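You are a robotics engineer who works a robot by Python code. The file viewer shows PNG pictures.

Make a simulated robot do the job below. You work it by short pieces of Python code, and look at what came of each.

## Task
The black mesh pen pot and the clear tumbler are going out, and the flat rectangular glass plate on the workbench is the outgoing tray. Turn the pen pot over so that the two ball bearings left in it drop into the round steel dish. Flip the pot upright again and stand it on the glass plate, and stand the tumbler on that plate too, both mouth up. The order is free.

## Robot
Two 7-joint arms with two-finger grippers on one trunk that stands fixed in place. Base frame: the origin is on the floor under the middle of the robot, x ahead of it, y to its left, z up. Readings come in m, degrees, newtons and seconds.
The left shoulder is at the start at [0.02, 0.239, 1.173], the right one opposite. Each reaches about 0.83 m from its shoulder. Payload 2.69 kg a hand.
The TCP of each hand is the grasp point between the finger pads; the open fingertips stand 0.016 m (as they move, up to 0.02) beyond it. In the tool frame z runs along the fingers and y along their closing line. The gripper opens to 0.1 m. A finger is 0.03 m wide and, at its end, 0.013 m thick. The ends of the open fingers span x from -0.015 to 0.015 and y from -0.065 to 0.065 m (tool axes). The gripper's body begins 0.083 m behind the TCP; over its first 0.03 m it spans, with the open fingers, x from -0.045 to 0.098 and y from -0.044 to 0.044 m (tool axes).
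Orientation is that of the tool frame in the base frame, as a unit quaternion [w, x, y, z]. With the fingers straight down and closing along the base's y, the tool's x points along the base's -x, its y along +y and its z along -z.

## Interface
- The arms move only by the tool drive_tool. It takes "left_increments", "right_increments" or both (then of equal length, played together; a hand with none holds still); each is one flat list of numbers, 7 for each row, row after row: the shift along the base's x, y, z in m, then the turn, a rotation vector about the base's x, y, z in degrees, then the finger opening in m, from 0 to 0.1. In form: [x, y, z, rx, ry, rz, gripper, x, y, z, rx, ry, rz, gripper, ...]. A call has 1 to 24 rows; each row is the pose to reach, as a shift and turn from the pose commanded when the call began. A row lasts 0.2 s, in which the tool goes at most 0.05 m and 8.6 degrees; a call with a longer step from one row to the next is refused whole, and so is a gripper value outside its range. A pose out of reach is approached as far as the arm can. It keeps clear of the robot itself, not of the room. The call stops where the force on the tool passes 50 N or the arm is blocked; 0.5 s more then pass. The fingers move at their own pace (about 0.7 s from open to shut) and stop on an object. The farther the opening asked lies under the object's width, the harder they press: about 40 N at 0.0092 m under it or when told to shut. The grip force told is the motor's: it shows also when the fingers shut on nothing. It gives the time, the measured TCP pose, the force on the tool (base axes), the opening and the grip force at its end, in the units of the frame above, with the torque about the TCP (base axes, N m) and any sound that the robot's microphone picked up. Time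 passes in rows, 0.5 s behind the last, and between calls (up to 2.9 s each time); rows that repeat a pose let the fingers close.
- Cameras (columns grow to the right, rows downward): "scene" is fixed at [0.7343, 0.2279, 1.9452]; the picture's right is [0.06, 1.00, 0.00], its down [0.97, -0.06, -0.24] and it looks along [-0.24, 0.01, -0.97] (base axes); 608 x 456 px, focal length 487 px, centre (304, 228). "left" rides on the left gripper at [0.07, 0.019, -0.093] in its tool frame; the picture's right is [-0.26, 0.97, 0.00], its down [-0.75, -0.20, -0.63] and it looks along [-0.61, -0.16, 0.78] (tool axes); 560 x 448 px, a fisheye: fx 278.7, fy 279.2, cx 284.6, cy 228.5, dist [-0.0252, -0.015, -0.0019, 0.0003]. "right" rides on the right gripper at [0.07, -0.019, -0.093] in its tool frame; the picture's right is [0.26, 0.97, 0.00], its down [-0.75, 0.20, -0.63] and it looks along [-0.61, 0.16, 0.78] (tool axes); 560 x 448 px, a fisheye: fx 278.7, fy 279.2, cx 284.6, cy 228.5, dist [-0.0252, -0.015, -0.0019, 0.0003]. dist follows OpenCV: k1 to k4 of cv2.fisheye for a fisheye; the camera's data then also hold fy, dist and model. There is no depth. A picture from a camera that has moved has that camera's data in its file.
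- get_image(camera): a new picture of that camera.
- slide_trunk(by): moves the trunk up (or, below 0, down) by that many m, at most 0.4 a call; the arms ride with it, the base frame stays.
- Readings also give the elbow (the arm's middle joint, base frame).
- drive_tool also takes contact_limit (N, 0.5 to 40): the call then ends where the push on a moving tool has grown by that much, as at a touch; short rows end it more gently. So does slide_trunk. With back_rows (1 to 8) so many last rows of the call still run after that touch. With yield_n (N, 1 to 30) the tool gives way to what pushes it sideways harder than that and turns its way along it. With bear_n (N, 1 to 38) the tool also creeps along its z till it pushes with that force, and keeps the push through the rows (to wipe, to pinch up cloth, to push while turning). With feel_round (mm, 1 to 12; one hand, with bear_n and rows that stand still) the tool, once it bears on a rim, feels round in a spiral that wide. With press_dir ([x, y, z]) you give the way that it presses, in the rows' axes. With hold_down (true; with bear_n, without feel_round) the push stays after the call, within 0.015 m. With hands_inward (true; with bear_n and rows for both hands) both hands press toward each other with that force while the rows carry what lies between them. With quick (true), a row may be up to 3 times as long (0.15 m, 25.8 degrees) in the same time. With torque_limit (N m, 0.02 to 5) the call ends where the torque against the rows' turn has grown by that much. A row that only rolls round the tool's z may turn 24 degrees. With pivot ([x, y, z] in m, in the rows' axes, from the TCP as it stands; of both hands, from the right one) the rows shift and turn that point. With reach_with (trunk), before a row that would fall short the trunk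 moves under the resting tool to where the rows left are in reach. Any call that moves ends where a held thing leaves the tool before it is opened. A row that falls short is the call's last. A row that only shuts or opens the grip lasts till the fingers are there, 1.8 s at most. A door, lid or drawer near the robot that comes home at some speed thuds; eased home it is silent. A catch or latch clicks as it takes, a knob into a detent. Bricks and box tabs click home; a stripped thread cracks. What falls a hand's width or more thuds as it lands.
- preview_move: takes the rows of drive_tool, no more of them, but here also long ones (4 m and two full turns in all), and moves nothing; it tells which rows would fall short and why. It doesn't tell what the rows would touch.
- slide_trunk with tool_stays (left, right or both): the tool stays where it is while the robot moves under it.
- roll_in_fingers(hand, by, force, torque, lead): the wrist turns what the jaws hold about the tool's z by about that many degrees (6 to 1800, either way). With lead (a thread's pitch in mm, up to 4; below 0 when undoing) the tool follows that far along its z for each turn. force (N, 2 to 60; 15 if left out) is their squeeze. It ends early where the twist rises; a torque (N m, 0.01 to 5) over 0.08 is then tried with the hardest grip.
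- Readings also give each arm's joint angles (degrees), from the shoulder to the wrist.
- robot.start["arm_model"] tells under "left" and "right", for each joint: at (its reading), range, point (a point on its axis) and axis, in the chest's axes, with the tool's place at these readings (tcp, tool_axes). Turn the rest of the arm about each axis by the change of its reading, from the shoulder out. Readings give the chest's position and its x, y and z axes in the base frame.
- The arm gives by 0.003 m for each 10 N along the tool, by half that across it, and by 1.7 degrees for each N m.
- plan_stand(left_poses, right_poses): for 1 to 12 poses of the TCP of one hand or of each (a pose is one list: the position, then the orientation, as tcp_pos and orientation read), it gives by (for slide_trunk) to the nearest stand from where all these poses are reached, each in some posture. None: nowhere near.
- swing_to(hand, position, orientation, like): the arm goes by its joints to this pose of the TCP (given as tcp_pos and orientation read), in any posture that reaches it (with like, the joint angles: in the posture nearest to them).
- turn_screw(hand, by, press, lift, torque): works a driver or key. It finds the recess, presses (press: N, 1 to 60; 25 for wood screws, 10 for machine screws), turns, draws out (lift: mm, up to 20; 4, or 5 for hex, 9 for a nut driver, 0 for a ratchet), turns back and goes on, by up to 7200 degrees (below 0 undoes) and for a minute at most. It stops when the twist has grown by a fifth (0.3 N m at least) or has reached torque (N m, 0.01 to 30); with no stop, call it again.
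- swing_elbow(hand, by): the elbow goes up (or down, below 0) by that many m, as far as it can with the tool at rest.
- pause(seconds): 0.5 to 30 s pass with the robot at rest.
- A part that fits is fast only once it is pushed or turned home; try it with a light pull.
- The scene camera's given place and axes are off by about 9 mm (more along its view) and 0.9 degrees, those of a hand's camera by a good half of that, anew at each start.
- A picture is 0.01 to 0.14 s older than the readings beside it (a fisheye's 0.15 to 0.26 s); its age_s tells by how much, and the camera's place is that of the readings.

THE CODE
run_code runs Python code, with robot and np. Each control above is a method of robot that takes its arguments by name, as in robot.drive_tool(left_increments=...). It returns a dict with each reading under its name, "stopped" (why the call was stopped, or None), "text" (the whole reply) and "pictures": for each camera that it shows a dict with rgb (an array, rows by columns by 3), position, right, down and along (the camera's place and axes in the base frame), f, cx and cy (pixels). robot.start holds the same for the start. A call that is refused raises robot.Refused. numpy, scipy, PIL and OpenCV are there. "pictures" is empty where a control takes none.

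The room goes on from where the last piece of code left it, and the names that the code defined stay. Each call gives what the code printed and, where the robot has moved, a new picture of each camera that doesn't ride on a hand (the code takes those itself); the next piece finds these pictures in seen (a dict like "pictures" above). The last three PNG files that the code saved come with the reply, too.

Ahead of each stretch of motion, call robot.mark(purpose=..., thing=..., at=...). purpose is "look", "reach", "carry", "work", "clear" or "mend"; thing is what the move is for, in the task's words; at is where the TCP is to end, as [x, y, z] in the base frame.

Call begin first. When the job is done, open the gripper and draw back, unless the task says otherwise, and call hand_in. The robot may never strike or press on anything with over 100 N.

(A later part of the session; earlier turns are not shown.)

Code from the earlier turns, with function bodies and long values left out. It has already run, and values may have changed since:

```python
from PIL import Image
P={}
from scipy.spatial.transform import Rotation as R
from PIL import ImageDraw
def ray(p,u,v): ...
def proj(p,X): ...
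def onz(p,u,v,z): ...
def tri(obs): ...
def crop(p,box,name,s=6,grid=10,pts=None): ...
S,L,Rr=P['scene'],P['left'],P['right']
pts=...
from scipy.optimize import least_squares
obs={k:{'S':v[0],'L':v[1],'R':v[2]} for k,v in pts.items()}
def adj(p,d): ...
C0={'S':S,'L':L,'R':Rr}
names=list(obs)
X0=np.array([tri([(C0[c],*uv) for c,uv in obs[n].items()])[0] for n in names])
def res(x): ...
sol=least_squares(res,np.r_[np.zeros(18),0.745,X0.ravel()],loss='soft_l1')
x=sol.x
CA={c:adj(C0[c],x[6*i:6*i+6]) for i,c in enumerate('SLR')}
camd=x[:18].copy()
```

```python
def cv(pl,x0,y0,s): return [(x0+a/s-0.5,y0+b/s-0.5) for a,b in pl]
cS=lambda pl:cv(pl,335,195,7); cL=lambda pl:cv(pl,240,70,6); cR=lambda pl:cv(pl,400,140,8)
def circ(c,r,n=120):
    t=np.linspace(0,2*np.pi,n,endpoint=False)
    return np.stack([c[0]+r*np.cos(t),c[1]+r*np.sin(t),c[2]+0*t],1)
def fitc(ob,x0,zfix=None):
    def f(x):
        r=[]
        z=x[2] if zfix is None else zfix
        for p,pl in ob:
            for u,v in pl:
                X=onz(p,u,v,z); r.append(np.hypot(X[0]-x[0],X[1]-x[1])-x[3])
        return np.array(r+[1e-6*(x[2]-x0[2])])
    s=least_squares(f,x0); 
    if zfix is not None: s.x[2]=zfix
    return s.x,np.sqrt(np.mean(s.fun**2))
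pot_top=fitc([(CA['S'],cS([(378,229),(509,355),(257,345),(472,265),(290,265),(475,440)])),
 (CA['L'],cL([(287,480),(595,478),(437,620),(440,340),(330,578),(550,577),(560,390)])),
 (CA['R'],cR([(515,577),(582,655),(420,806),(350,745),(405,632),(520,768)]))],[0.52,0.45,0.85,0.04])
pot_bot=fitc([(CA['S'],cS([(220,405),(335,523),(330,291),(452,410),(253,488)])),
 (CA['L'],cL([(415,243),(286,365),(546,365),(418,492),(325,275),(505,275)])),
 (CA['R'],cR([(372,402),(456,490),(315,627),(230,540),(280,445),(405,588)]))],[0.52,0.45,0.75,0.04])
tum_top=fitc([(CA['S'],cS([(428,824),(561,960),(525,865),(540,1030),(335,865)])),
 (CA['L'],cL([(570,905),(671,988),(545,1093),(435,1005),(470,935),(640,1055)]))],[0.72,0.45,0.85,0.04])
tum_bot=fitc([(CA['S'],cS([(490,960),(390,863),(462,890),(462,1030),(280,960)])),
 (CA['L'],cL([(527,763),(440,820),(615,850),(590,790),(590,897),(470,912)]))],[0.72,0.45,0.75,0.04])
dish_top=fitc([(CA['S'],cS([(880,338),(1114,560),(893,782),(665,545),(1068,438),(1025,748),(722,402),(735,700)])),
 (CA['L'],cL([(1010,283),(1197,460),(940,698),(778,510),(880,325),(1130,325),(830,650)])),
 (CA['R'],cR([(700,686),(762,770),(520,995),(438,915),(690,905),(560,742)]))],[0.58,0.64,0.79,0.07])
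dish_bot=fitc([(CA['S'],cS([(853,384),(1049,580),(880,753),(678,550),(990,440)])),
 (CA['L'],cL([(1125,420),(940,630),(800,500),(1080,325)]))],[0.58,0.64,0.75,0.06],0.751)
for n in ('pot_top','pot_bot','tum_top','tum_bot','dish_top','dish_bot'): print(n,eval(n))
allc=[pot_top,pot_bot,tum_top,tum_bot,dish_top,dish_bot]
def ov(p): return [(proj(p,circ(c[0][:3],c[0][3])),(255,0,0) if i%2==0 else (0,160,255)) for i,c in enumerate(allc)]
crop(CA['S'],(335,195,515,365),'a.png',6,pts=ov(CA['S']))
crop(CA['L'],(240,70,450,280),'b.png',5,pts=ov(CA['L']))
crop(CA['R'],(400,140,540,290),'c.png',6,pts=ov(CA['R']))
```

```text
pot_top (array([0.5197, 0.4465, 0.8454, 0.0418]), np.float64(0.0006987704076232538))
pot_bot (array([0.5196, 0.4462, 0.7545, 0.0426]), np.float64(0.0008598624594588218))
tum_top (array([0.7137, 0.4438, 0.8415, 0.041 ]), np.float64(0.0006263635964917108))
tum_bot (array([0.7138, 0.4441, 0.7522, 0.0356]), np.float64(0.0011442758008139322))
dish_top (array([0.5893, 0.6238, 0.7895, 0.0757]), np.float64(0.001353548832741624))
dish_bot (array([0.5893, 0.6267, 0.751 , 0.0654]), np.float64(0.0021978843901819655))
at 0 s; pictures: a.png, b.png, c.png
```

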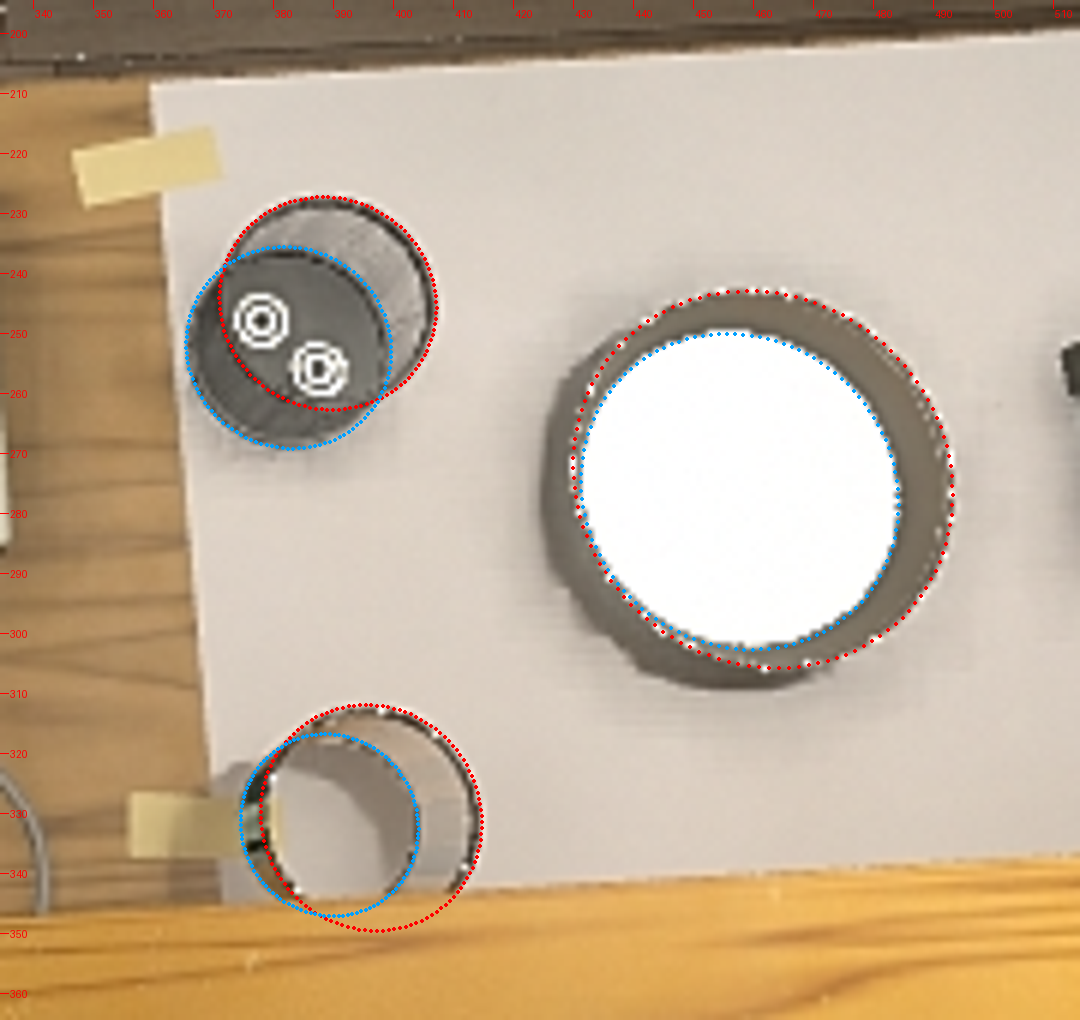

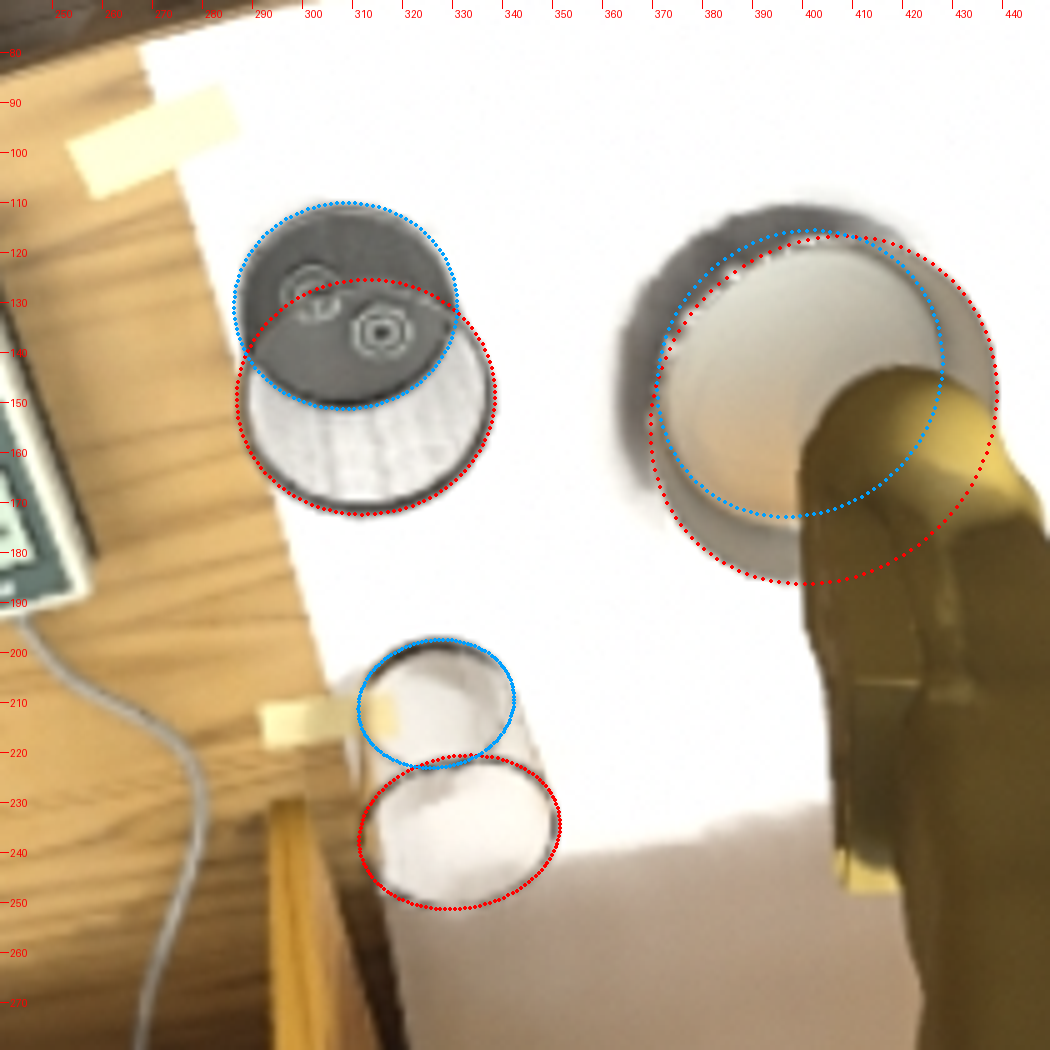

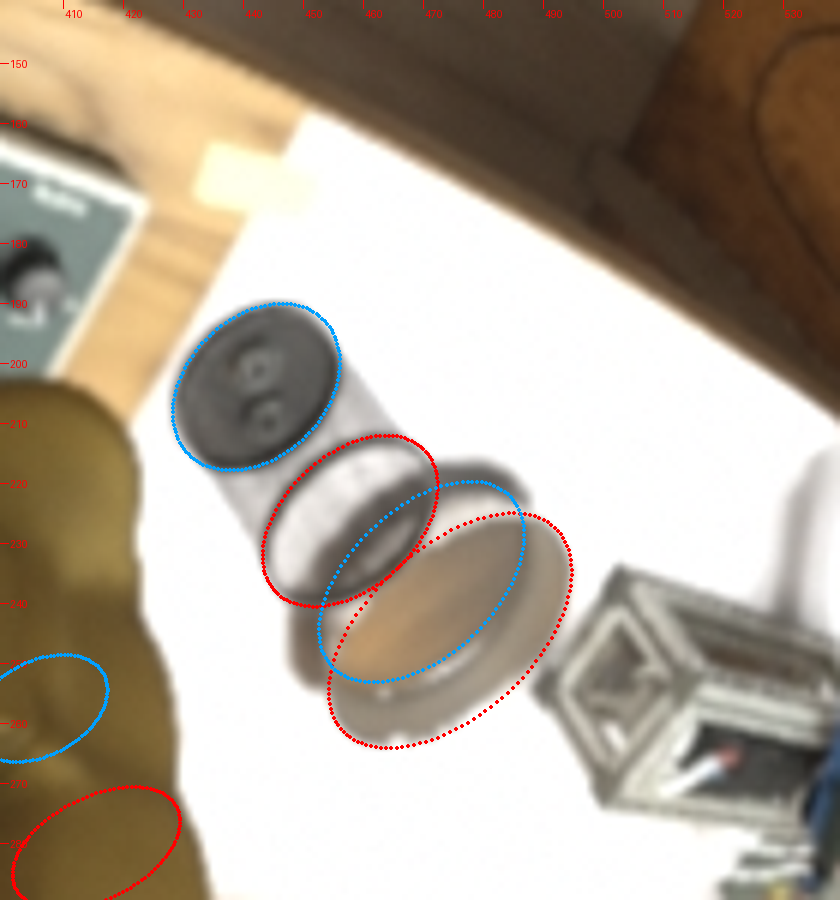

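```python
# obstacles
def T2(**k): return tri([(CA[c],*uv) for c,uv in k.items()])
print('divider foot', onz(CA['L'],293.5,229.5,0.749), onz(CA['L'],300,229.3,0.749))
print('shelf edge scene', [onz(CA['S'],u,v,1.01) for u,v in [(20,365.5),(345,346.5),(510,336.5)]])
print('frame foot', onz(CA['S'],512,253,0.749), onz(CA['S'],520,290,0.749), onz(CA['L'],458,116,0.749))
print('frame top near', T2(S=(527,247),L=(479,131.5),R=(515,252)))
am=robot.start['arm_model']
def mkfk(side):
    m=am[side]; at=np.array(m['at']); pt=np.array(m['point']); ax=np.array(m['axis']); ax/=np.linalg.norm(ax,axis=1)[:,None]
    tcp=np.array(m['tcp']); TA=np.array(m['tool_axes']).T
    def fk(q,cp,cA):
        Rm=np.eye(3); t=np.zeros(3); J=[]
        for i in range(7):
            J.append(Rm@pt[i]+t)
            Ri=R.from_rotvec(ax[i]*np.radians(q[i]-at[i])).as_matrix()
            t=t+Rm@(pt[i]-Ri@pt[i]); Rm=Rm@Ri
        return cp+cA@(Rm@tcp+t), cA@Rm@TA, np.array([cp+cA@j for j in J])
    return fk
fkL=mkfk('left'); fkR=mkfk('right')
cp0=np.array(robot.start['chest position']); cA0=np.array(robot.start['chest axes']).T
q0=np.array(robot.start['left_joint angles'])
print(fkL(q0,cp0,cA0)); print(fkR(robot.start['right_joint angles'],cp0,cA0))
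def ori(pitch,yaw,roll=0):
    t,g=np.radians([pitch,yaw])
    z=np.array([np.cos(t)*np.cos(g),np.cos(t)*np.sin(g),-np.sin(t)]); y=np.array([-np.sin(g),np.cos(g),0]); x=np.cross(y,z)
    return R.from_matrix(np.stack([x,y,z],1))*R.from_euler('z',roll,degrees=True)
def q2R(q): return R.from_quat([q[1],q[2],q[3],q[0]])
def R2q(r): q=r.as_quat(); return [q[3],q[0],q[1],q[2]]
crop(CA['S'],(480,120,608,330),'a.png',5)
crop(CA['L'],(420,40,560,240),'b.png',5)
```

```text
divider foot [0.7501 0.3569 0.749 ] [0.7536 0.372  0.749 ]
shelf edge scene [array([ 0.7394, -0.2896,  1.01  ]), array([0.7405, 0.3123, 1.01  ]), array([0.7404, 0.6238, 1.01  ])]
frame foot [0.5389 0.771  0.749 ] [0.6319 0.7759 0.749 ] [0.5409 0.7731 0.749 ]
frame top near (array([0.5409, 0.7692, 0.837 ]), [0.0007220260372893701, 0.000522757074489644, 0.0003824125457135157])
(array([0.3896, 0.4363, 1.1733]), array([[-0.9999,  0.001 ,  0.017 ],
       [ 0.0011,  1.    , -0.0029],
       [-0.017 , -0.0028, -0.9999]]), array([[0.0201, 0.1704, 1.1743],
       [0.0201, 0.2395, 1.1743],
       [0.0442, 0.2604, 1.2657],
       [0.126 , 0.3206, 1.4693],
       [0.2158, 0.3629, 1.4586],
       [0.3862, 0.4369, 1.3782],
       [0.387 , 0.4368, 1.3233]]))
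(array([ 0.3444, -0.0104,  1.1928]), array([[-0.9999,  0.001 ,  0.0172],
       [ 0.0009,  1.    , -0.0035],
       [-0.0172, -0.0034, -0.9999]]), array([[ 0.02  , -0.1691,  1.1743],
       [ 0.0199, -0.2382,  1.1743],
       [ 0.0893, -0.2644,  1.2364],
       [ 0.26  , -0.2973,  1.3833],
       [ 0.301 , -0.2081,  1.4009],
       [ 0.3409, -0.0097,  1.3978],
       [ 0.3419, -0.0099,  1.3427]]))
at 0 s; pictures: a.png, b.png
```

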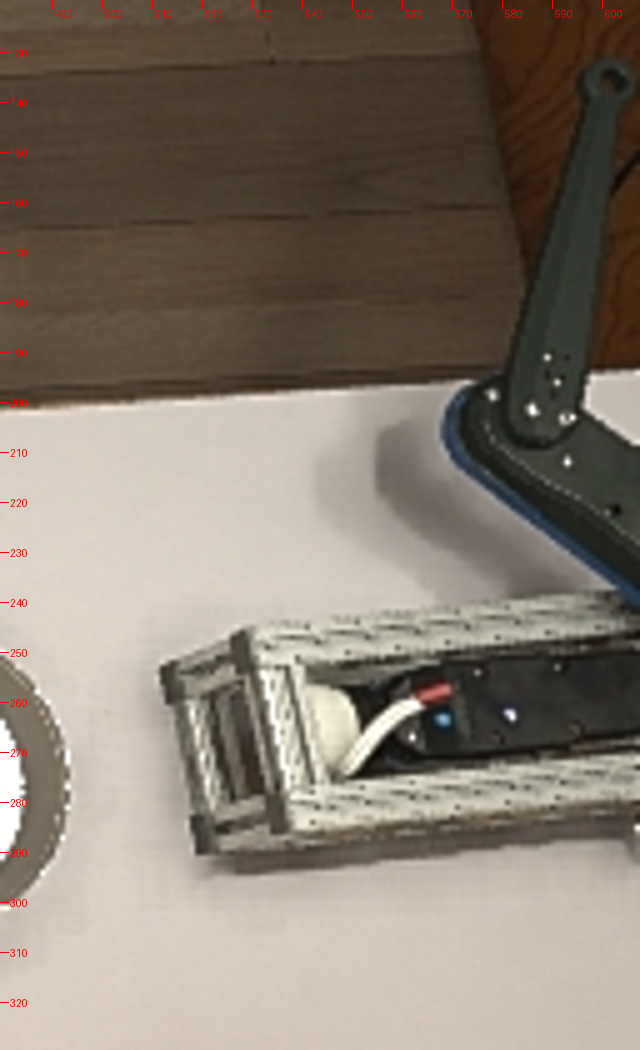

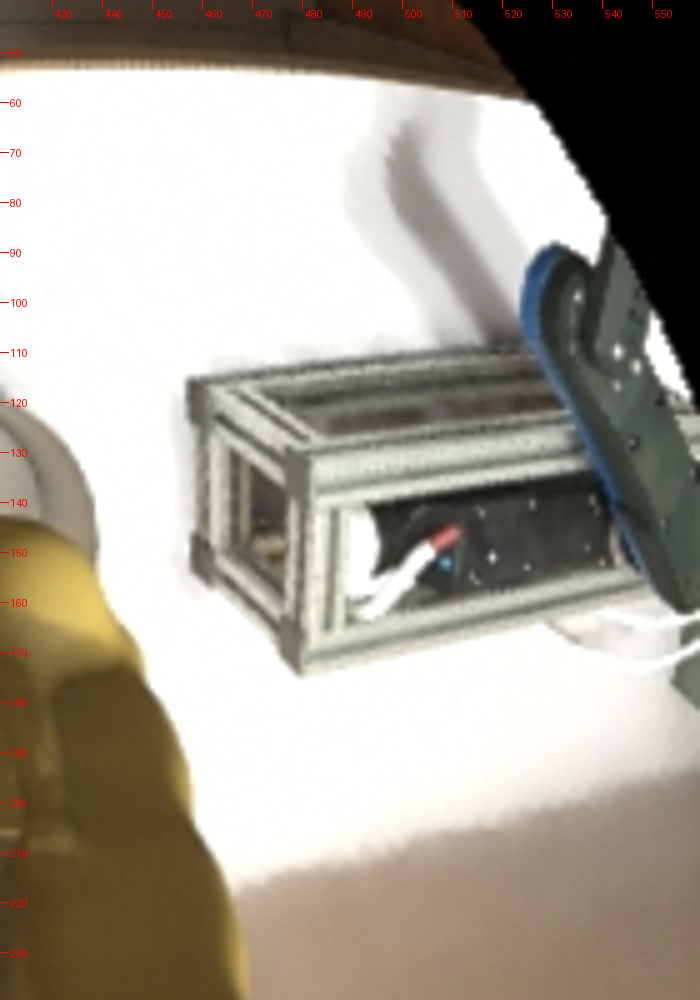

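```python
lt=np.array(robot.start['left_tcp_pos']); rt=np.array(robot.start['right_tcp_pos'])
for t in (lt,rt):
    print(proj(CA['S'],np.array([t+[0,-0.057,-0.012],t+[0,0.057,-0.012]]))*3+1)
rng=np.array(am['left']['range'])
Rt=R.from_rotvec([0,0.0172,0]).as_matrix()
def FK(q,dz=0):
    p,A,J=fkL(q,cp0+[0,0,dz],cA0); return Rt@p,Rt@A,J@Rt.T
def ik(p,Rw,qs,dz=0,w=0.002):
    def f(q):
        P_,A,J=FK(q,dz)
        return np.r_[(P_-p)*100,R.from_matrix(A@Rw.as_matrix().T).as_rotvec()*30,(q-qs)*w]
    s=least_squares(f,np.clip(qs,rng[:,0]+1e-3,rng[:,1]-1e-3),bounds=(rng[:,0],rng[:,1]))
    P_,A,J=FK(s.x,dz); return s.x,np.linalg.norm(s.fun[:6]),J
from scipy.spatial.transform import Slerp
def follow(keys,q,n=6,pr=True):
    for (p0,r0),(p1,r1) in zip(keys[:-1],keys[1:]):
        sl=Slerp([0,1],R.concatenate([r0,r1]))
        for s in np.linspace(0,1,n+1)[1:]:
            q,e,J=ik(np.array(p0)*(1-s)+np.array(p1)*s,sl(s),q)
        if pr: print(np.round(p1,3),np.round(q),'err %.2f'%e,'elb',J[3].round(2),'wr',J[5].round(2))
    return q
R0=q2R(robot.start['left_orientation'])
qg=follow([(lt,R0),([0.44,0.42,0.86],ori(24,15)),([0.52,0.446,0.82],ori(24,15))],q0)
for sg in (1,-1):
    print('roll',sg)
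    follow([([0.52,0.446,0.82],ori(24,15)),([0.55,0.52,0.88],ori(20,20,sg*45)),([0.58,0.6,0.87],ori(15,22,sg*90)),([0.58,0.6,0.86],ori(10,22,sg*130)),([0.59,0.62,0.85],ori(5,22,sg*170))],qg)
```

```text
[[1124.532   451.1649]
 [1318.7553  440.9524]]
[[344.0479 402.3091]
 [544.6078 392.0016]]
[0.44 0.42 0.86] [112.  45.  -1. 124. -20.  78. -21.] err 0.00 elb [0.26 0.47 1.23] wr [0.26 0.37 0.94]
[0.52  0.446 0.82 ] [102.  41.   6. 103. -17.  65. -16.] err 0.00 elb [0.29 0.45 1.19] wr [0.34 0.4  0.9 ]
roll 1
[0.55 0.52 0.88] [110.  29. -13.  98. -13.  62. -39.] err 0.00 elb [0.31 0.4  1.24] wr [0.37 0.45 0.95]
[0.58 0.6  0.87] [ 96.  22. -27.  77.  -9.  60. -62.] err 0.00 elb [0.34 0.37 1.17] wr [0.4  0.53 0.92]
[0.58 0.6  0.86] [ 86.  14. -37.  74.   4.  65. -92.] err 0.00 elb [0.35 0.33 1.12] wr [0.39 0.52 0.9 ]
[0.59 0.62 0.85] [  74.   12.  -48.   62.   17.   63. -124.] err 0.00 elb [0.33 0.33 1.06] wr [0.4  0.54 0.87]
roll -1
[0.55 0.52 0.88] [109.  59.  18.  98. -19.  52.  13.] err 0.00 elb [0.21 0.51 1.2 ] wr [0.37 0.45 0.95]
[0.58 0.6  0.87] [ 91.  63.  36.  77. -31.  43.  64.] err 0.00 elb [0.2  0.52 1.15] wr [0.4  0.53 0.92]
[0.58 0.6  0.86] [ 80.  63.  48.  74. -38.  47. 106.] err 0.00 elb [0.2  0.52 1.12] wr [0.39 0.52 0.9 ]
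[0.59 0.62 0.85] [ 69.  60.  58.  62. -46.  48. 153.] err 0.00 elb [0.2  0.51 1.09] wr [0.4  0.54 0.87]
at 0 s; pictures: none, as the robot has not moved
```

```python
cmd={'p':lt.copy(),'R':R0}
def rows(poses,base=None):
    b=base or cmd; out=[]
    for p,r,w in poses:
        out+=list(np.array(p)-b['p'])+list(np.degrees((r*b['R'].inv()).as_rotvec()))+[w]
    return [float(v) for v in out]
def chk(poses,base=None):
    b=base or cmd; pp,rr=b['p'],b['R']; ds=[];da=[]
    for p,r,w in poses:
        ds.append(np.linalg.norm(np.array(p)-pp)); da.append(np.degrees((r*rr.inv()).magnitude())); pp,rr=np.array(p),r
    return len(poses),round(max(ds),4),round(max(da),2)
def show(r):
    print({k:r[k] for k in ('stopped','time','left_tcp_pos','left_orientation','left_force','left_wrist_torque','left_width','left_finger_force','left_joint angles','left_elbow','chest position') if k in r})
    for l in r['text'].split('\n'):
        if not any(l.startswith(s) for s in ('left_','right_','time','chest','trunk')): print('  >',l)
def go(poses,**kw):
    r=robot.drive_tool(left_increments=rows(poses),**kw)
    if r['stopped']: cmd['p']=np.array(r['left_tcp_pos']); cmd['R']=q2R(r['left_orientation'])
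    else: cmd['p']=np.array(poses[-1][0]); cmd['R']=poses[-1][1]
    show(r); return r
TH=23
keys=[([0.435,0.423,0.853],ori(TH,15),.1),([0.52,0.446,0.818],ori(TH,15),.1),([0.53,0.47,0.87],ori(TH,17,-20),.1),
([0.56,0.54,0.875],ori(17,20,-60),.1),([0.59,0.58,0.868],ori(12,22,-100),.1),([0.6,0.6,0.86],ori(8,22,-135),.1),([0.6,0.62,0.855],ori(2,22,-168),.1),
([0.57,0.55,0.9],ori(12,20,-110),.1),([0.55,0.42,0.93],ori(20,10,-40),.1),([0.55,0.2,0.94],ori(TH,-5,0),.1),([0.6,-0.17,0.9],ori(TH,-28,0),.1),([0.6,-0.17,0.823],ori(TH,-28,0),.1),
([0.5,-0.12,0.89],ori(TH,-28,0),.1),([0.52,0.2,0.93],ori(TH,0,0),.1),([0.62,0.425,0.86],ori(26,12,0),.1),([0.714,0.444,0.812],ori(26,12,0),.1),([0.62,0.42,0.89],ori(26,10,0),.1),([0.53,0.2,0.93],ori(26,-5,0),.1),([0.52,-0.08,0.82],ori(26,-28,0),.1)]
r=robot.preview_move(left_increments=rows(keys)); print(r['text'])
```

```text
left hand would fall short: row 7 (row 7: the arm is stretched; short by 0.016 m and 239.0 degrees; another posture of the arm reaches the last pose; with reach_with the robot looks for a place from which the rows are in reach)
at 0 s; pictures: scene
```

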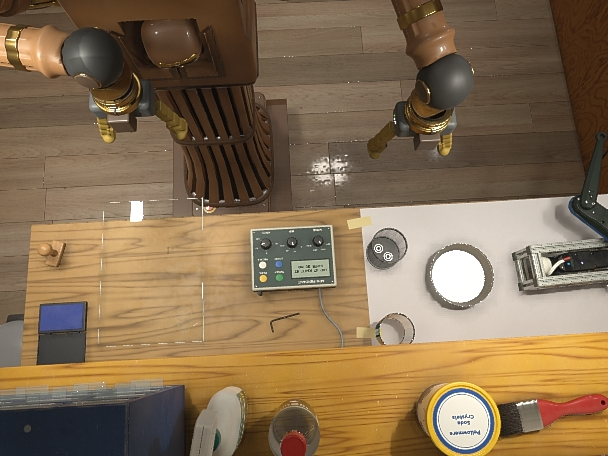

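```python
def rows(poses,base=None):
    b=base or cmd; out=[]; prev=np.zeros(3)
    for p,r,w in poses:
        v=np.degrees((r*b['R'].inv()).as_rotvec()); n=np.linalg.norm(v)
        if n>1e-6:
            v2=v*(n-360)/n
            if np.linalg.norm(v2-prev)<np.linalg.norm(v-prev): v=v2
        prev=v
        out+=list(np.array(p)-b['p'])+list(v)+[w]
    return [float(v) for v in out]
print(np.array(rows(keys)).reshape(-1,7)[:,3:6].round(0))
r=robot.preview_move(left_increments=rows(keys)); print(r['text'])
```

```text
[[   9.  -67.   13.]
 [   9.  -67.   13.]
 [  -2.  -68.   33.]
 [ -27.  -74.   68.]
 [ -58.  -72.  100.]
 [ -90.  -59.  122.]
 [-124.  -38.  135.]
 [ -67.  -67.  106.]
 [ -19.  -70.   44.]
 [  -3.  -67.   -4.]
 [ -16.  -66.  -25.]
 [ -16.  -66.  -25.]
 [ -16.  -66.  -25.]
 [   0.  -67.    0.]
 [   7.  -64.   11.]
 [   7.  -64.   11.]
 [   6.  -64.    9.]
 [  -3.  -64.   -4.]
 [ -16.  -63.  -25.]]
every row is in reach
at 0 s; pictures: scene
```

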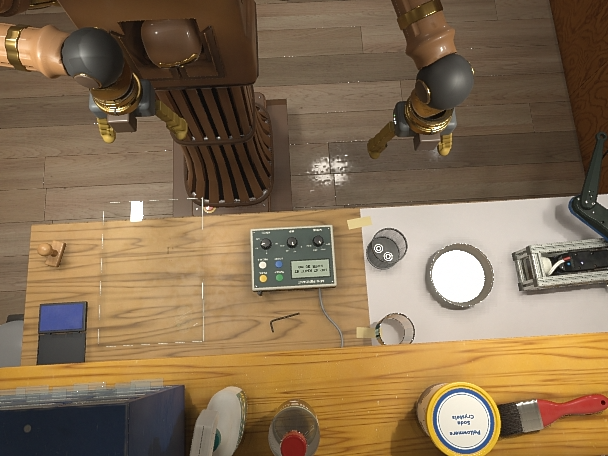

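```python
from scipy.interpolate import PchipInterpolator, CubicSpline
def path(keys,n=None,vmax=0.042,wmax=7.5,ease=(True,True)):
    """keys: (x,y,z,pitch,yaw,roll,width); smooth curve, eased"""
    K=np.array(keys,float)
    seg=[max(np.linalg.norm(b[:3]-a[:3])/vmax,np.degrees((ori(*b[3:6])*ori(*a[3:6]).inv()).magnitude())/wmax,0.3) for a,b in zip(K[:-1],K[1:])]
    s=np.r_[0,np.cumsum(seg)]
    f=PchipInterpolator(s,K)
    ss=np.linspace(0,s[-1],600); D=f(ss)
    Rs=[ori(*d[3:6]) for d in D]
    dl=[max(np.linalg.norm(D[i+1,:3]-D[i,:3])/vmax,np.degrees((Rs[i+1]*Rs[i].inv()).magnitude())/wmax,1e-6) for i in range(599)]
    Lc=np.r_[0,np.cumsum(dl)]
    def prof(n):
        v=np.ones(n)
        ra=[0.35,0.7]; rb=[0.2,0.45,0.75]
        if ease[0]: v[:2]=np.minimum(v[:2],ra)
        if ease[1]: v[::-1][:3]=np.minimum(v[::-1][:3],rb)
        return v
    if n is None:
        n=4
        while prof(n).sum()<Lc[-1]: n+=1
    u=np.cumsum(prof(n)); u=u/u[-1]*Lc[-1]
    out=f(np.interp(u,Lc,ss))
    return [(o[:3],ori(*o[3:6]),float(np.clip(o[6],0,0.1))) for o in out]
pot=np.array([0.5197,0.4464]); YAW=15
e=np.array([np.cos(np.radians(YAW)),np.sin(np.radians(YAW))])
pre=np.r_[pot-0.085*e,0.848]
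ps=path([(*lt,90,0,0,.1),(0.415,0.424,0.96,45,10,0,.1),(*pre,TH,YAW,0,.1)])
print(chk(ps))
robot.mark(purpose='reach',thing='black mesh pen pot',at=[0.5197,0.4464,0.818])
r=go(ps)
L1=robot.get_image(camera='left')['pictures']['left']; R1=robot.get_image(camera='right')['pictures']['right']
print({k:v for k,v in L1.items() if k!='rgb'})
Image.fromarray(L1['rgb']).resize((1120,896),Image.LANCZOS).save('left.png')
Image.fromarray(R1['rgb']).resize((1120,896),Image.LANCZOS).save('right.png')
```

```text
(12, np.float64(0.0365), np.float64(7.27))
{'stopped': None, 'time': 3.8, 'left_tcp_pos': [0.4352, 0.4259, 0.8491], 'left_orientation': [0.547, -0.11, 0.827, 0.071], 'left_force': [0.9, 0.2, -0.1], 'left_wrist_torque': [-0.02, 0.02, 0.0], 'left_width': 0.1001, 'left_finger_force': 0.1, 'left_joint angles': [108.7, 51.7, 2.8, 122.4, -23.7, 77.3, -25.6], 'left_elbow': [0.2218, 0.4903, 1.2091], 'chest position': [0.0202, 0.0008, 1.1739]}
  > left joints allow a turn about the tool's z of: [210.0, -230.0]
{'position': array([0.3217, 0.4146, 0.8211]), 'right': array([-0.1518,  0.9598,  0.2358]), 'down': array([-0.2242, -0.2658,  0.9376]), 'along': array([0.9627, 0.0894, 0.2556]), 'f': 278.7, 'cx': 284.6, 'cy': 228.5, 'fy': 279.2, 'dist': array([-0.0252, -0.015 , -0.0019,  0.0003]), 'model': 'fisheye', 'age_s': 0.226}
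at 4 s; pictures: scene, left.png, right.png
```

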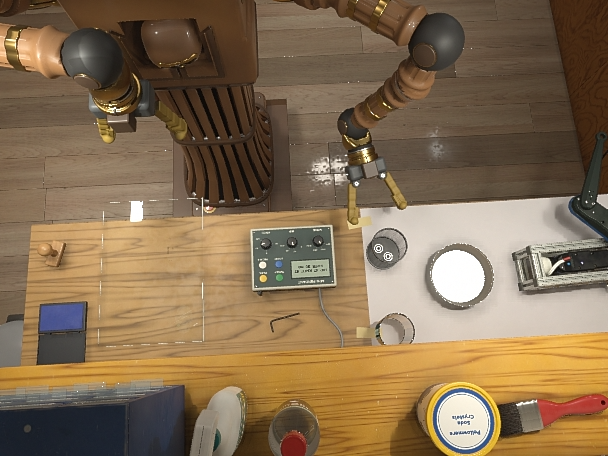

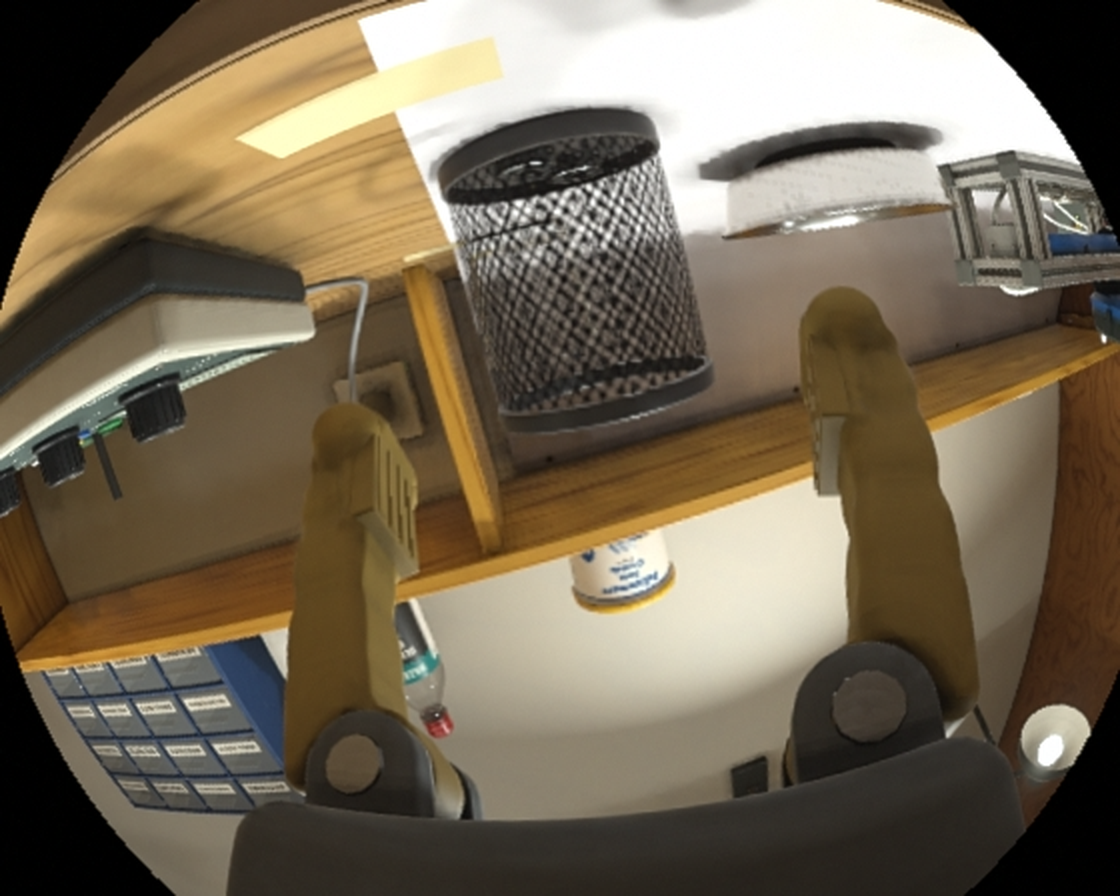

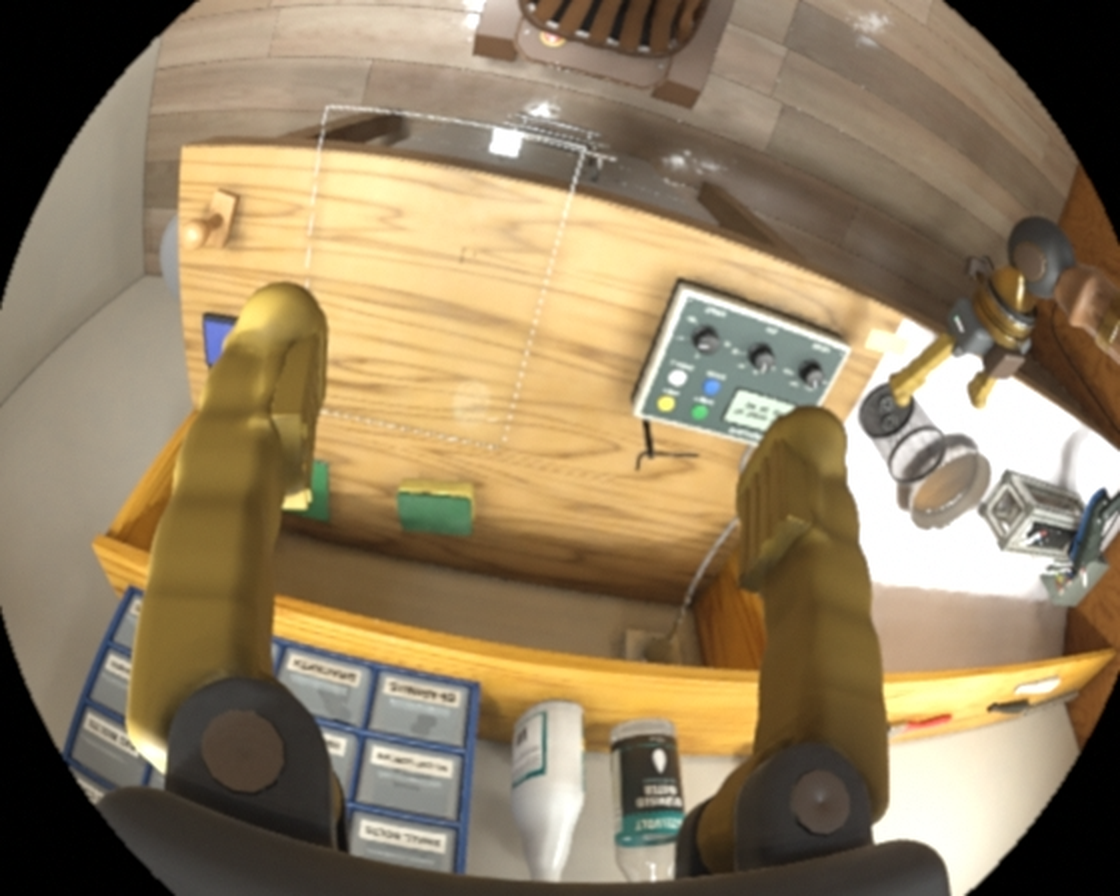

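```python
def camM(p): return np.stack([p['right'],p['down'],p['along']],1)
def mount(d,p0):
    M=camM(p0); return np.r_[M.T@d[:3],M.T@d[3:]]
mL=mount(camd[6:12],L)
def fixL(p,m=None):
    m=mL if m is None else m
    M=camM(p); return adj(p,np.r_[M@m[:3],M@m[3:]])
L1a=fixL(L1)
mk=[(proj(L1a,Xi),(0,255,0)) for Xi in x[19:].reshape(-1,3)]
crop(L1a,(100,0,380,240),'a.png',5,pts=ov(L1a)+mk)
crop(L1a,(100,0,380,240),'b.png',5)
crop(L1a,(330,30,560,180),'c.png',5,pts=ov(L1a))
```

```text
at 4 s; pictures: a.png, b.png, c.png
```

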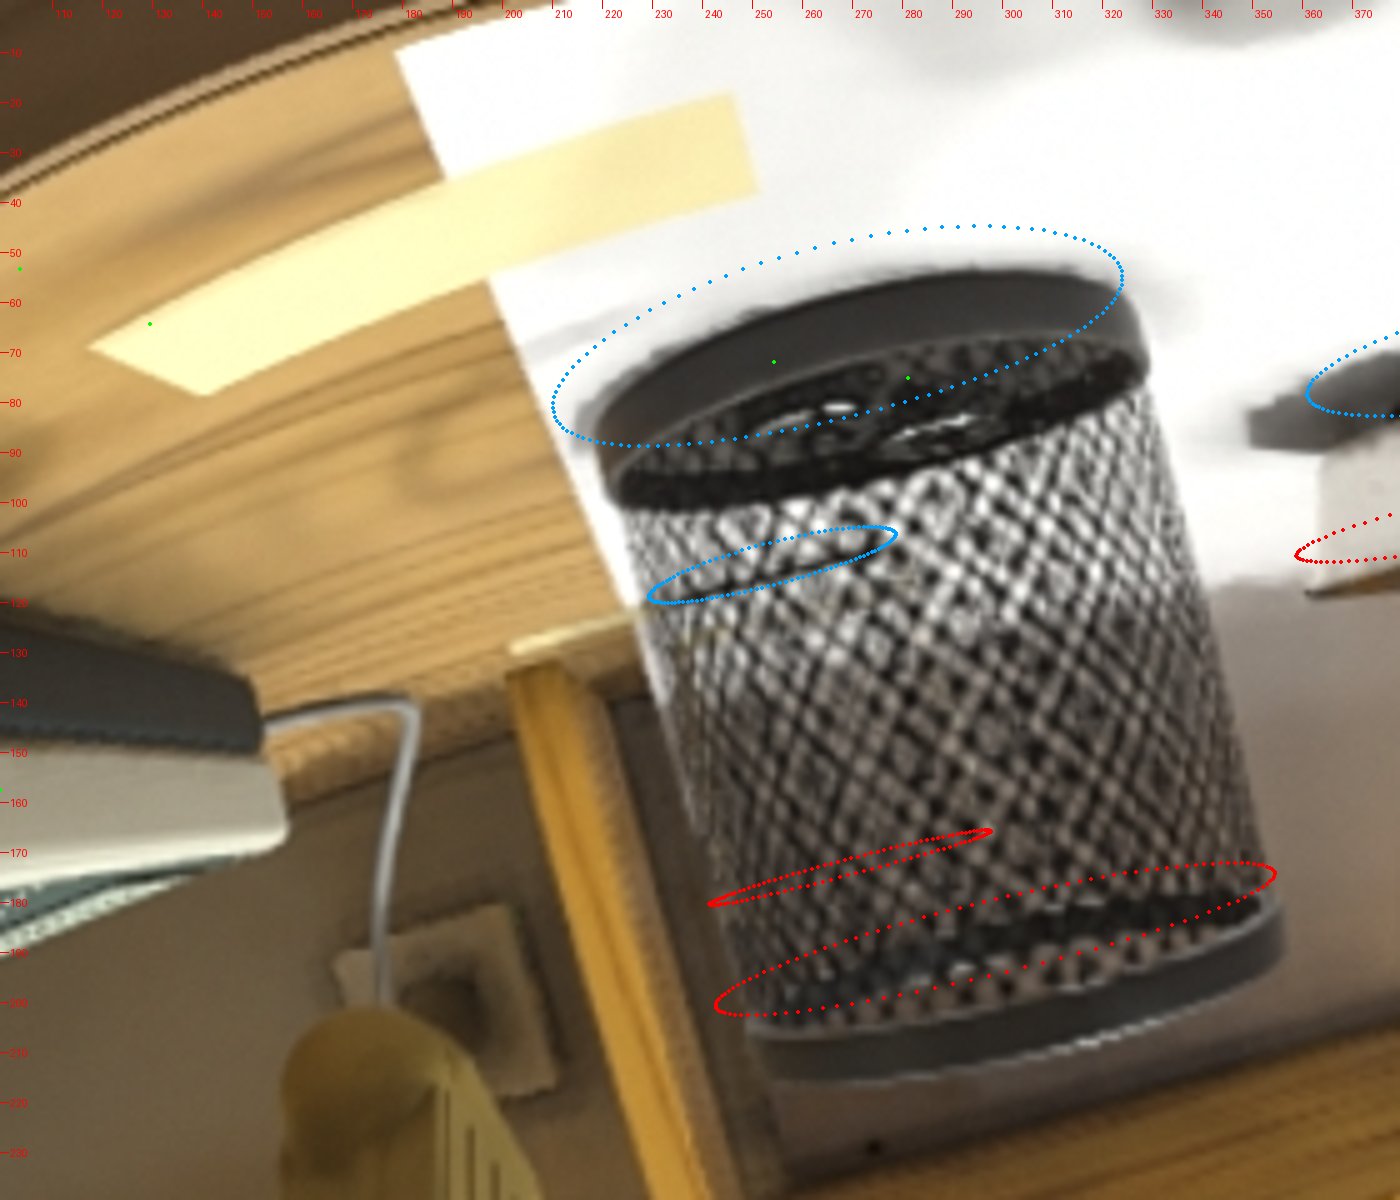

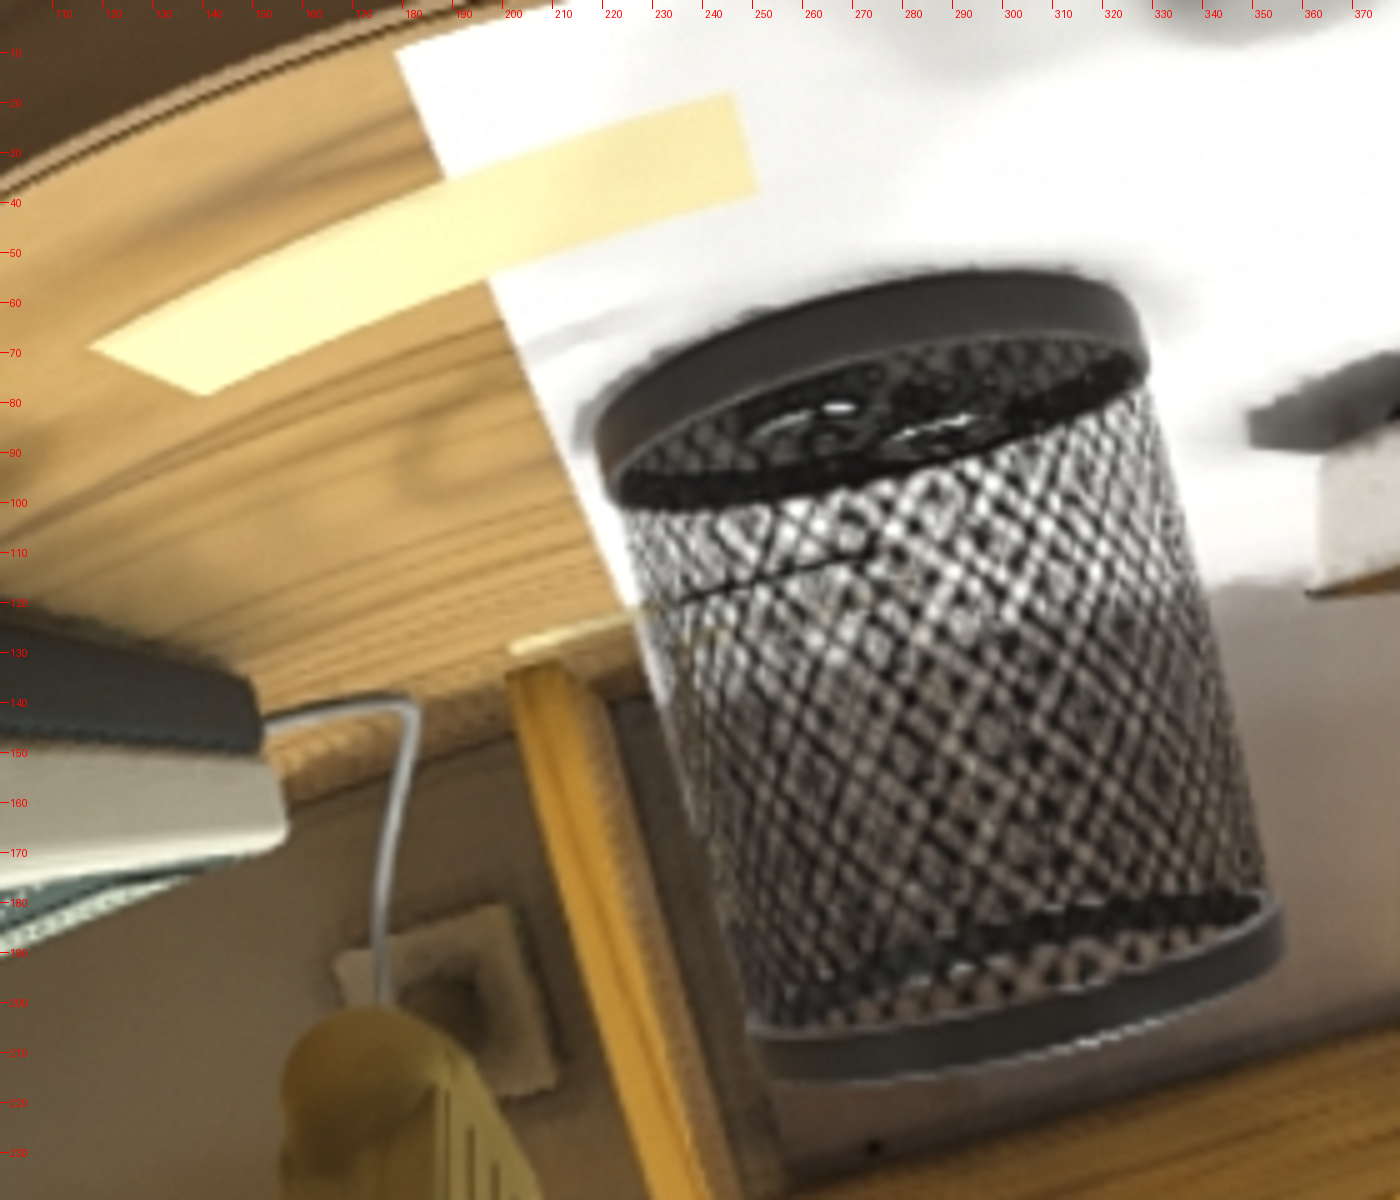

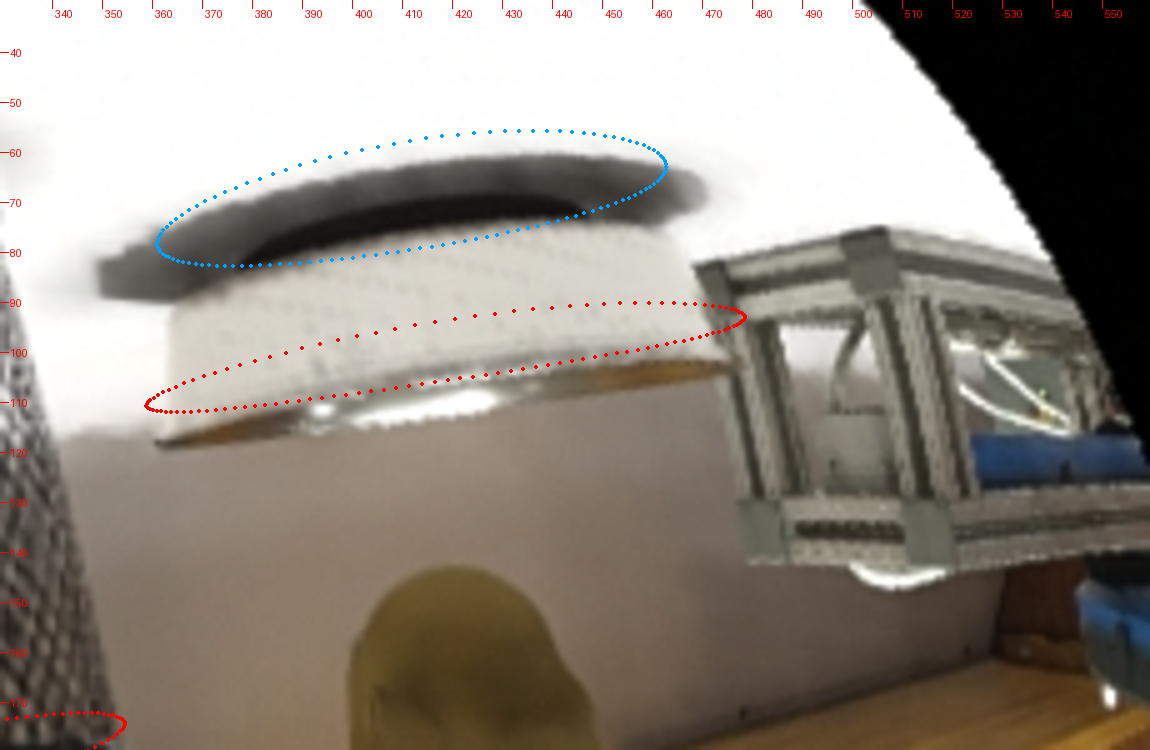

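```python
obs['paper']['L1']=(178.7,9.9); obs['tape1']['L1']=(117.1,68.9); obs['tape2']['L1']=(140.5,78.9)
obs['tape3']={'S':(369.9,215.6),'L':(284.2,86.2),'L1':(246.1,17.9)}
obs['tape4']={'S':(371.8,224.1),'L':(287.8,96.2),'L1':(251.3,37.9)}
obs['tape5']={'S':(355.9,326.6),'L':(291.2,210.5),'L1':(201.1,129.1)}
obs['ant']['L1']=(58.75,248.75)
obs['frame']={'S':(527,247),'L':(479,131.5),'R':(515,252)}
C0['L1']=L1
flat=('paper','tape1','tape2','tape3','tape4','tape5','bench')
def bundle():
    global names
    names=list(obs)
    X0=np.array([tri([(C0[c],*uv) for c,uv in obs[n].items()])[0] for n in names])
    ex=[c for c in C0 if c.startswith('L')]
    def cams_(x):
        cams={'S':adj(S,x[0:6]),'R':adj(Rr,x[12:18])}
        for i,c in enumerate(ex): cams[c]=adj(fixL(C0[c],x[6:12]),x[21+6*i:27+6*i])
        return cams
    k=21+6*len(ex)
    def res(x):
        cams=cams_(x); X=x[k:].reshape(-1,3); r=[]
        for n,Xi in zip(names,X):
            for c,uv in obs[n].items(): r+=list((proj(cams[c],Xi)[0]-uv)/0.5)
            zt=x[18]+x[19]*(Xi[0]-0.5)+x[20]*(Xi[1]-0.4)
            if n in flat: r.append((Xi[2]-zt)/0.0005)
            if n in('al_c','al_t','al_s'): r.append((Xi[2]-zt-0.002)/0.001)
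        r+=list(x[0:3]/0.006)+list(x[3:6]/np.radians(0.55))+list(x[19:21]/0.004)
        for i in (6,12): r+=list(x[i:i+3]/0.003)+list(x[i+3:i+6]/np.radians(0.35))
        for i in range(len(ex)): r+=list(x[21+6*i:24+6*i]/0.001)+list(x[24+6*i:27+6*i]/np.radians(0.15))
        return np.array(r)
    sol=least_squares(res,np.r_[np.zeros(18),0.755,0,0,np.zeros(6*len(ex)),X0.ravel()],loss='soft_l1',x_scale=0.01)
    x=sol.x
    for i,c in enumerate('SLR'): print(c,x[6*i:6*i+3],np.degrees(x[6*i+3:6*i+6]))
    for i,c in enumerate(ex): print(' ',c,x[21+6*i:24+6*i],np.degrees(x[24+6*i:27+6*i]))
    print('zt',x[18:21],'rms',np.sqrt(np.mean(sol.fun**2)),'max',np.abs(sol.fun).max())
    XP=dict(zip(names,x[k:].reshape(-1,3)))
    return cams_(x),XP,x
CA,XP,xb=bundle(); mL=xb[6:12]
for n in XP: print(n,XP[n])
```

```text
S [-0.0016 -0.0007  0.0006] [ 0.6554 -0.1017  0.0863]
L [-0.0034  0.0004 -0.0075] [-0.4882 -0.2374  0.4198]
R [0.0005 0.0038 0.0004] [0.3442 0.2038 0.1601]
  L [0.0001 0.0002 0.0002] [-0.0431 -0.0423 -0.071 ]
  L1 [-0.0001 -0.0005 -0.0002] [ 0.0117 -0.0081  0.0304]
zt [ 0.7581 -0.001   0.0017] rms 0.4738011497815479 max 2.5051536469683553
paper [0.3998 0.4013 0.7582]
tape1 [0.4279 0.3658 0.7582]
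tape2 [0.452  0.3693 0.7581]
b1 [0.5066 0.4369 0.7679]
b2 [0.5278 0.4586 0.7684]
bench [ 0.3959 -0.4244  0.7567]
pl_nh [0.3506 0.004  0.7609]
pl_nl [ 0.3495 -0.2429  0.7629]
pl_fh [0.7045 0.0035 0.7581]
pl_fl [ 0.7033 -0.2444  0.7599]
white [0.537  0.1524 0.8009]
blue [0.5371 0.1906 0.8004]
green [0.5694 0.1904 0.8013]
al_c [0.6698 0.164  0.7594]
al_t [0.6524 0.2335 0.7597]
al_s [0.694  0.1684 0.76  ]
stamp [ 0.4754 -0.3544  0.8212]
ink [ 0.5957 -0.3854  0.7641]
shelf [ 0.7357 -0.4221  1.015 ]
ant [0.6088 0.1447 0.8414]
tape3 [0.4207 0.4257 0.7579]
tape4 [0.4424 0.4286 0.7583]
tape5 [0.6925 0.3679 0.7577]
frame [0.5382 0.7684 0.8469]
at 4 s; pictures: none, as the robot has not moved
```

```python
def fitc(ob,x0,zfix=None):
    def f(x):
        r=[]; z=x[2] if zfix is None else zfix
        for p,pl in ob:
            q=proj(p,circ([x[0],x[1],z],x[3],720))
            for uv in pl:
                d=np.linalg.norm(q-uv,axis=1); i=d.argmin(); t=q[(i+1)%720]-q[i-1]; t/=np.linalg.norm(t)
                w=np.array(uv)-q[i]; r.append(t[0]*w[1]-t[1]*w[0])
        return np.array(r+[1e-3*(x[2]-x0[2])])
    s=least_squares(f,x0,diff_step=1e-4,x_scale=0.01,loss='soft_l1')
    if zfix is not None: s.x[2]=zfix
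    return s.x,round(float(np.sqrt(np.mean(s.fun**2))),2)
c1=lambda pl:cv(pl,100,0,5); c1c=lambda pl:cv(pl,330,30,5)
pot_top=fitc([(CA['S'],cS([(378,229),(509,355),(257,345),(472,265),(290,265),(475,440)])),
 (CA['L'],cL([(287,480),(595,478),(437,620),(440,340),(330,578),(550,577),(560,390)])),
 (CA['R'],cR([(515,577),(582,655),(420,806),(350,745),(405,632),(520,768)])),
 (CA['L1'],c1([(760,1065),(850,1081),(1000,1062),(1150,1020),(1283,950)]))],[0.517,0.448,0.855,0.04])
pot_bot=fitc([(CA['S'],cS([(220,405),(335,523),(330,291),(452,410),(253,488)])),
 (CA['L'],cL([(415,243),(286,365),(546,365),(418,492),(325,275),(505,275)])),
 (CA['R'],cR([(372,402),(456,490),(315,627),(230,540),(280,445),(405,588)])),
 (CA['L1'],c1([(594,430),(650,360),(800,298),(1000,268),(1100,280),(1135,310)]))],[0.517,0.448,0.759,0.04])
tum_top=fitc([(CA['S'],cS([(428,824),(561,960),(525,865),(540,1030),(335,865)])),
 (CA['L'],cL([(570,905),(671,988),(545,1093),(435,1005),(470,935),(640,1055)]))],[0.71,0.446,0.85,0.04])
tum_bot=fitc([(CA['S'],cS([(490,960),(390,863),(462,890),(462,1030),(280,960)])),
 (CA['L'],cL([(527,763),(440,820),(615,850),(590,790),(590,897),(470,912)]))],[0.71,0.446,0.76,0.035])
dish_top=fitc([(CA['S'],cS([(880,338),(1114,560),(893,782),(665,545),(1068,438),(1025,748),(722,402),(735,700)])),
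 (CA['L'],cL([(1010,283),(1197,460),(940,698),(778,510),(880,325),(1130,325),(830,650)])),
 (CA['R'],cR([(700,686),(762,770),(520,995),(438,915),(690,905),(560,742)])),
 (CA['L1'],c1c([(154,445),(738,366),(450,418),(620,390),(280,440)]))],[0.586,0.624,0.80,0.074])
dish_bot=fitc([(CA['S'],cS([(853,384),(1049,580),(880,753),(678,550),(990,440)])),
 (CA['L'],cL([(1125,420),(940,630),(800,500),(1080,325)]))],[0.586,0.624,0.76,0.06],0.762)
for n in ('pot_top','pot_bot','tum_top','tum_bot','dish_top','dish_bot'): print(n,eval(n))
allc=[pot_top,pot_bot,tum_top,tum_bot,dish_top,dish_bot]
crop(CA['L1'],(190,30,500,240),'a.png',5,pts=ov(CA['L1']))
# where the model puts the fingers in this picture
r1=r; Rw=q2R(r['left_orientation']); tp=np.array(r['left_tcp_pos'])
fp=[tp+Rw.apply([a,b,c]) for b in(-0.05,0.05) for a in np.linspace(-0.015,0.015,7) for c in(-0.016,0,0.016)]
crop(CA['L1'],(130,120,500,320),'b.png',4,pts=[(proj(CA['L1'],np.array(fp)),(255,0,0)),(proj(L1,np.array(fp)),(0,255,0))])
```

```text
pot_top (array([0.5173, 0.4477, 0.8553, 0.0411]), 0.42)
pot_bot (array([0.5183, 0.4482, 0.7582, 0.0415]), 0.87)
tum_top (array([0.7098, 0.4454, 0.8506, 0.0406]), 0.3)
tum_bot (array([0.7099, 0.446 , 0.7631, 0.0353]), 0.47)
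dish_top (array([0.5865, 0.6241, 0.7993, 0.0757]), 0.39)
dish_bot (array([0.5859, 0.6272, 0.762 , 0.0645]), 0.91)
at 4 s; pictures: a.png, b.png
```

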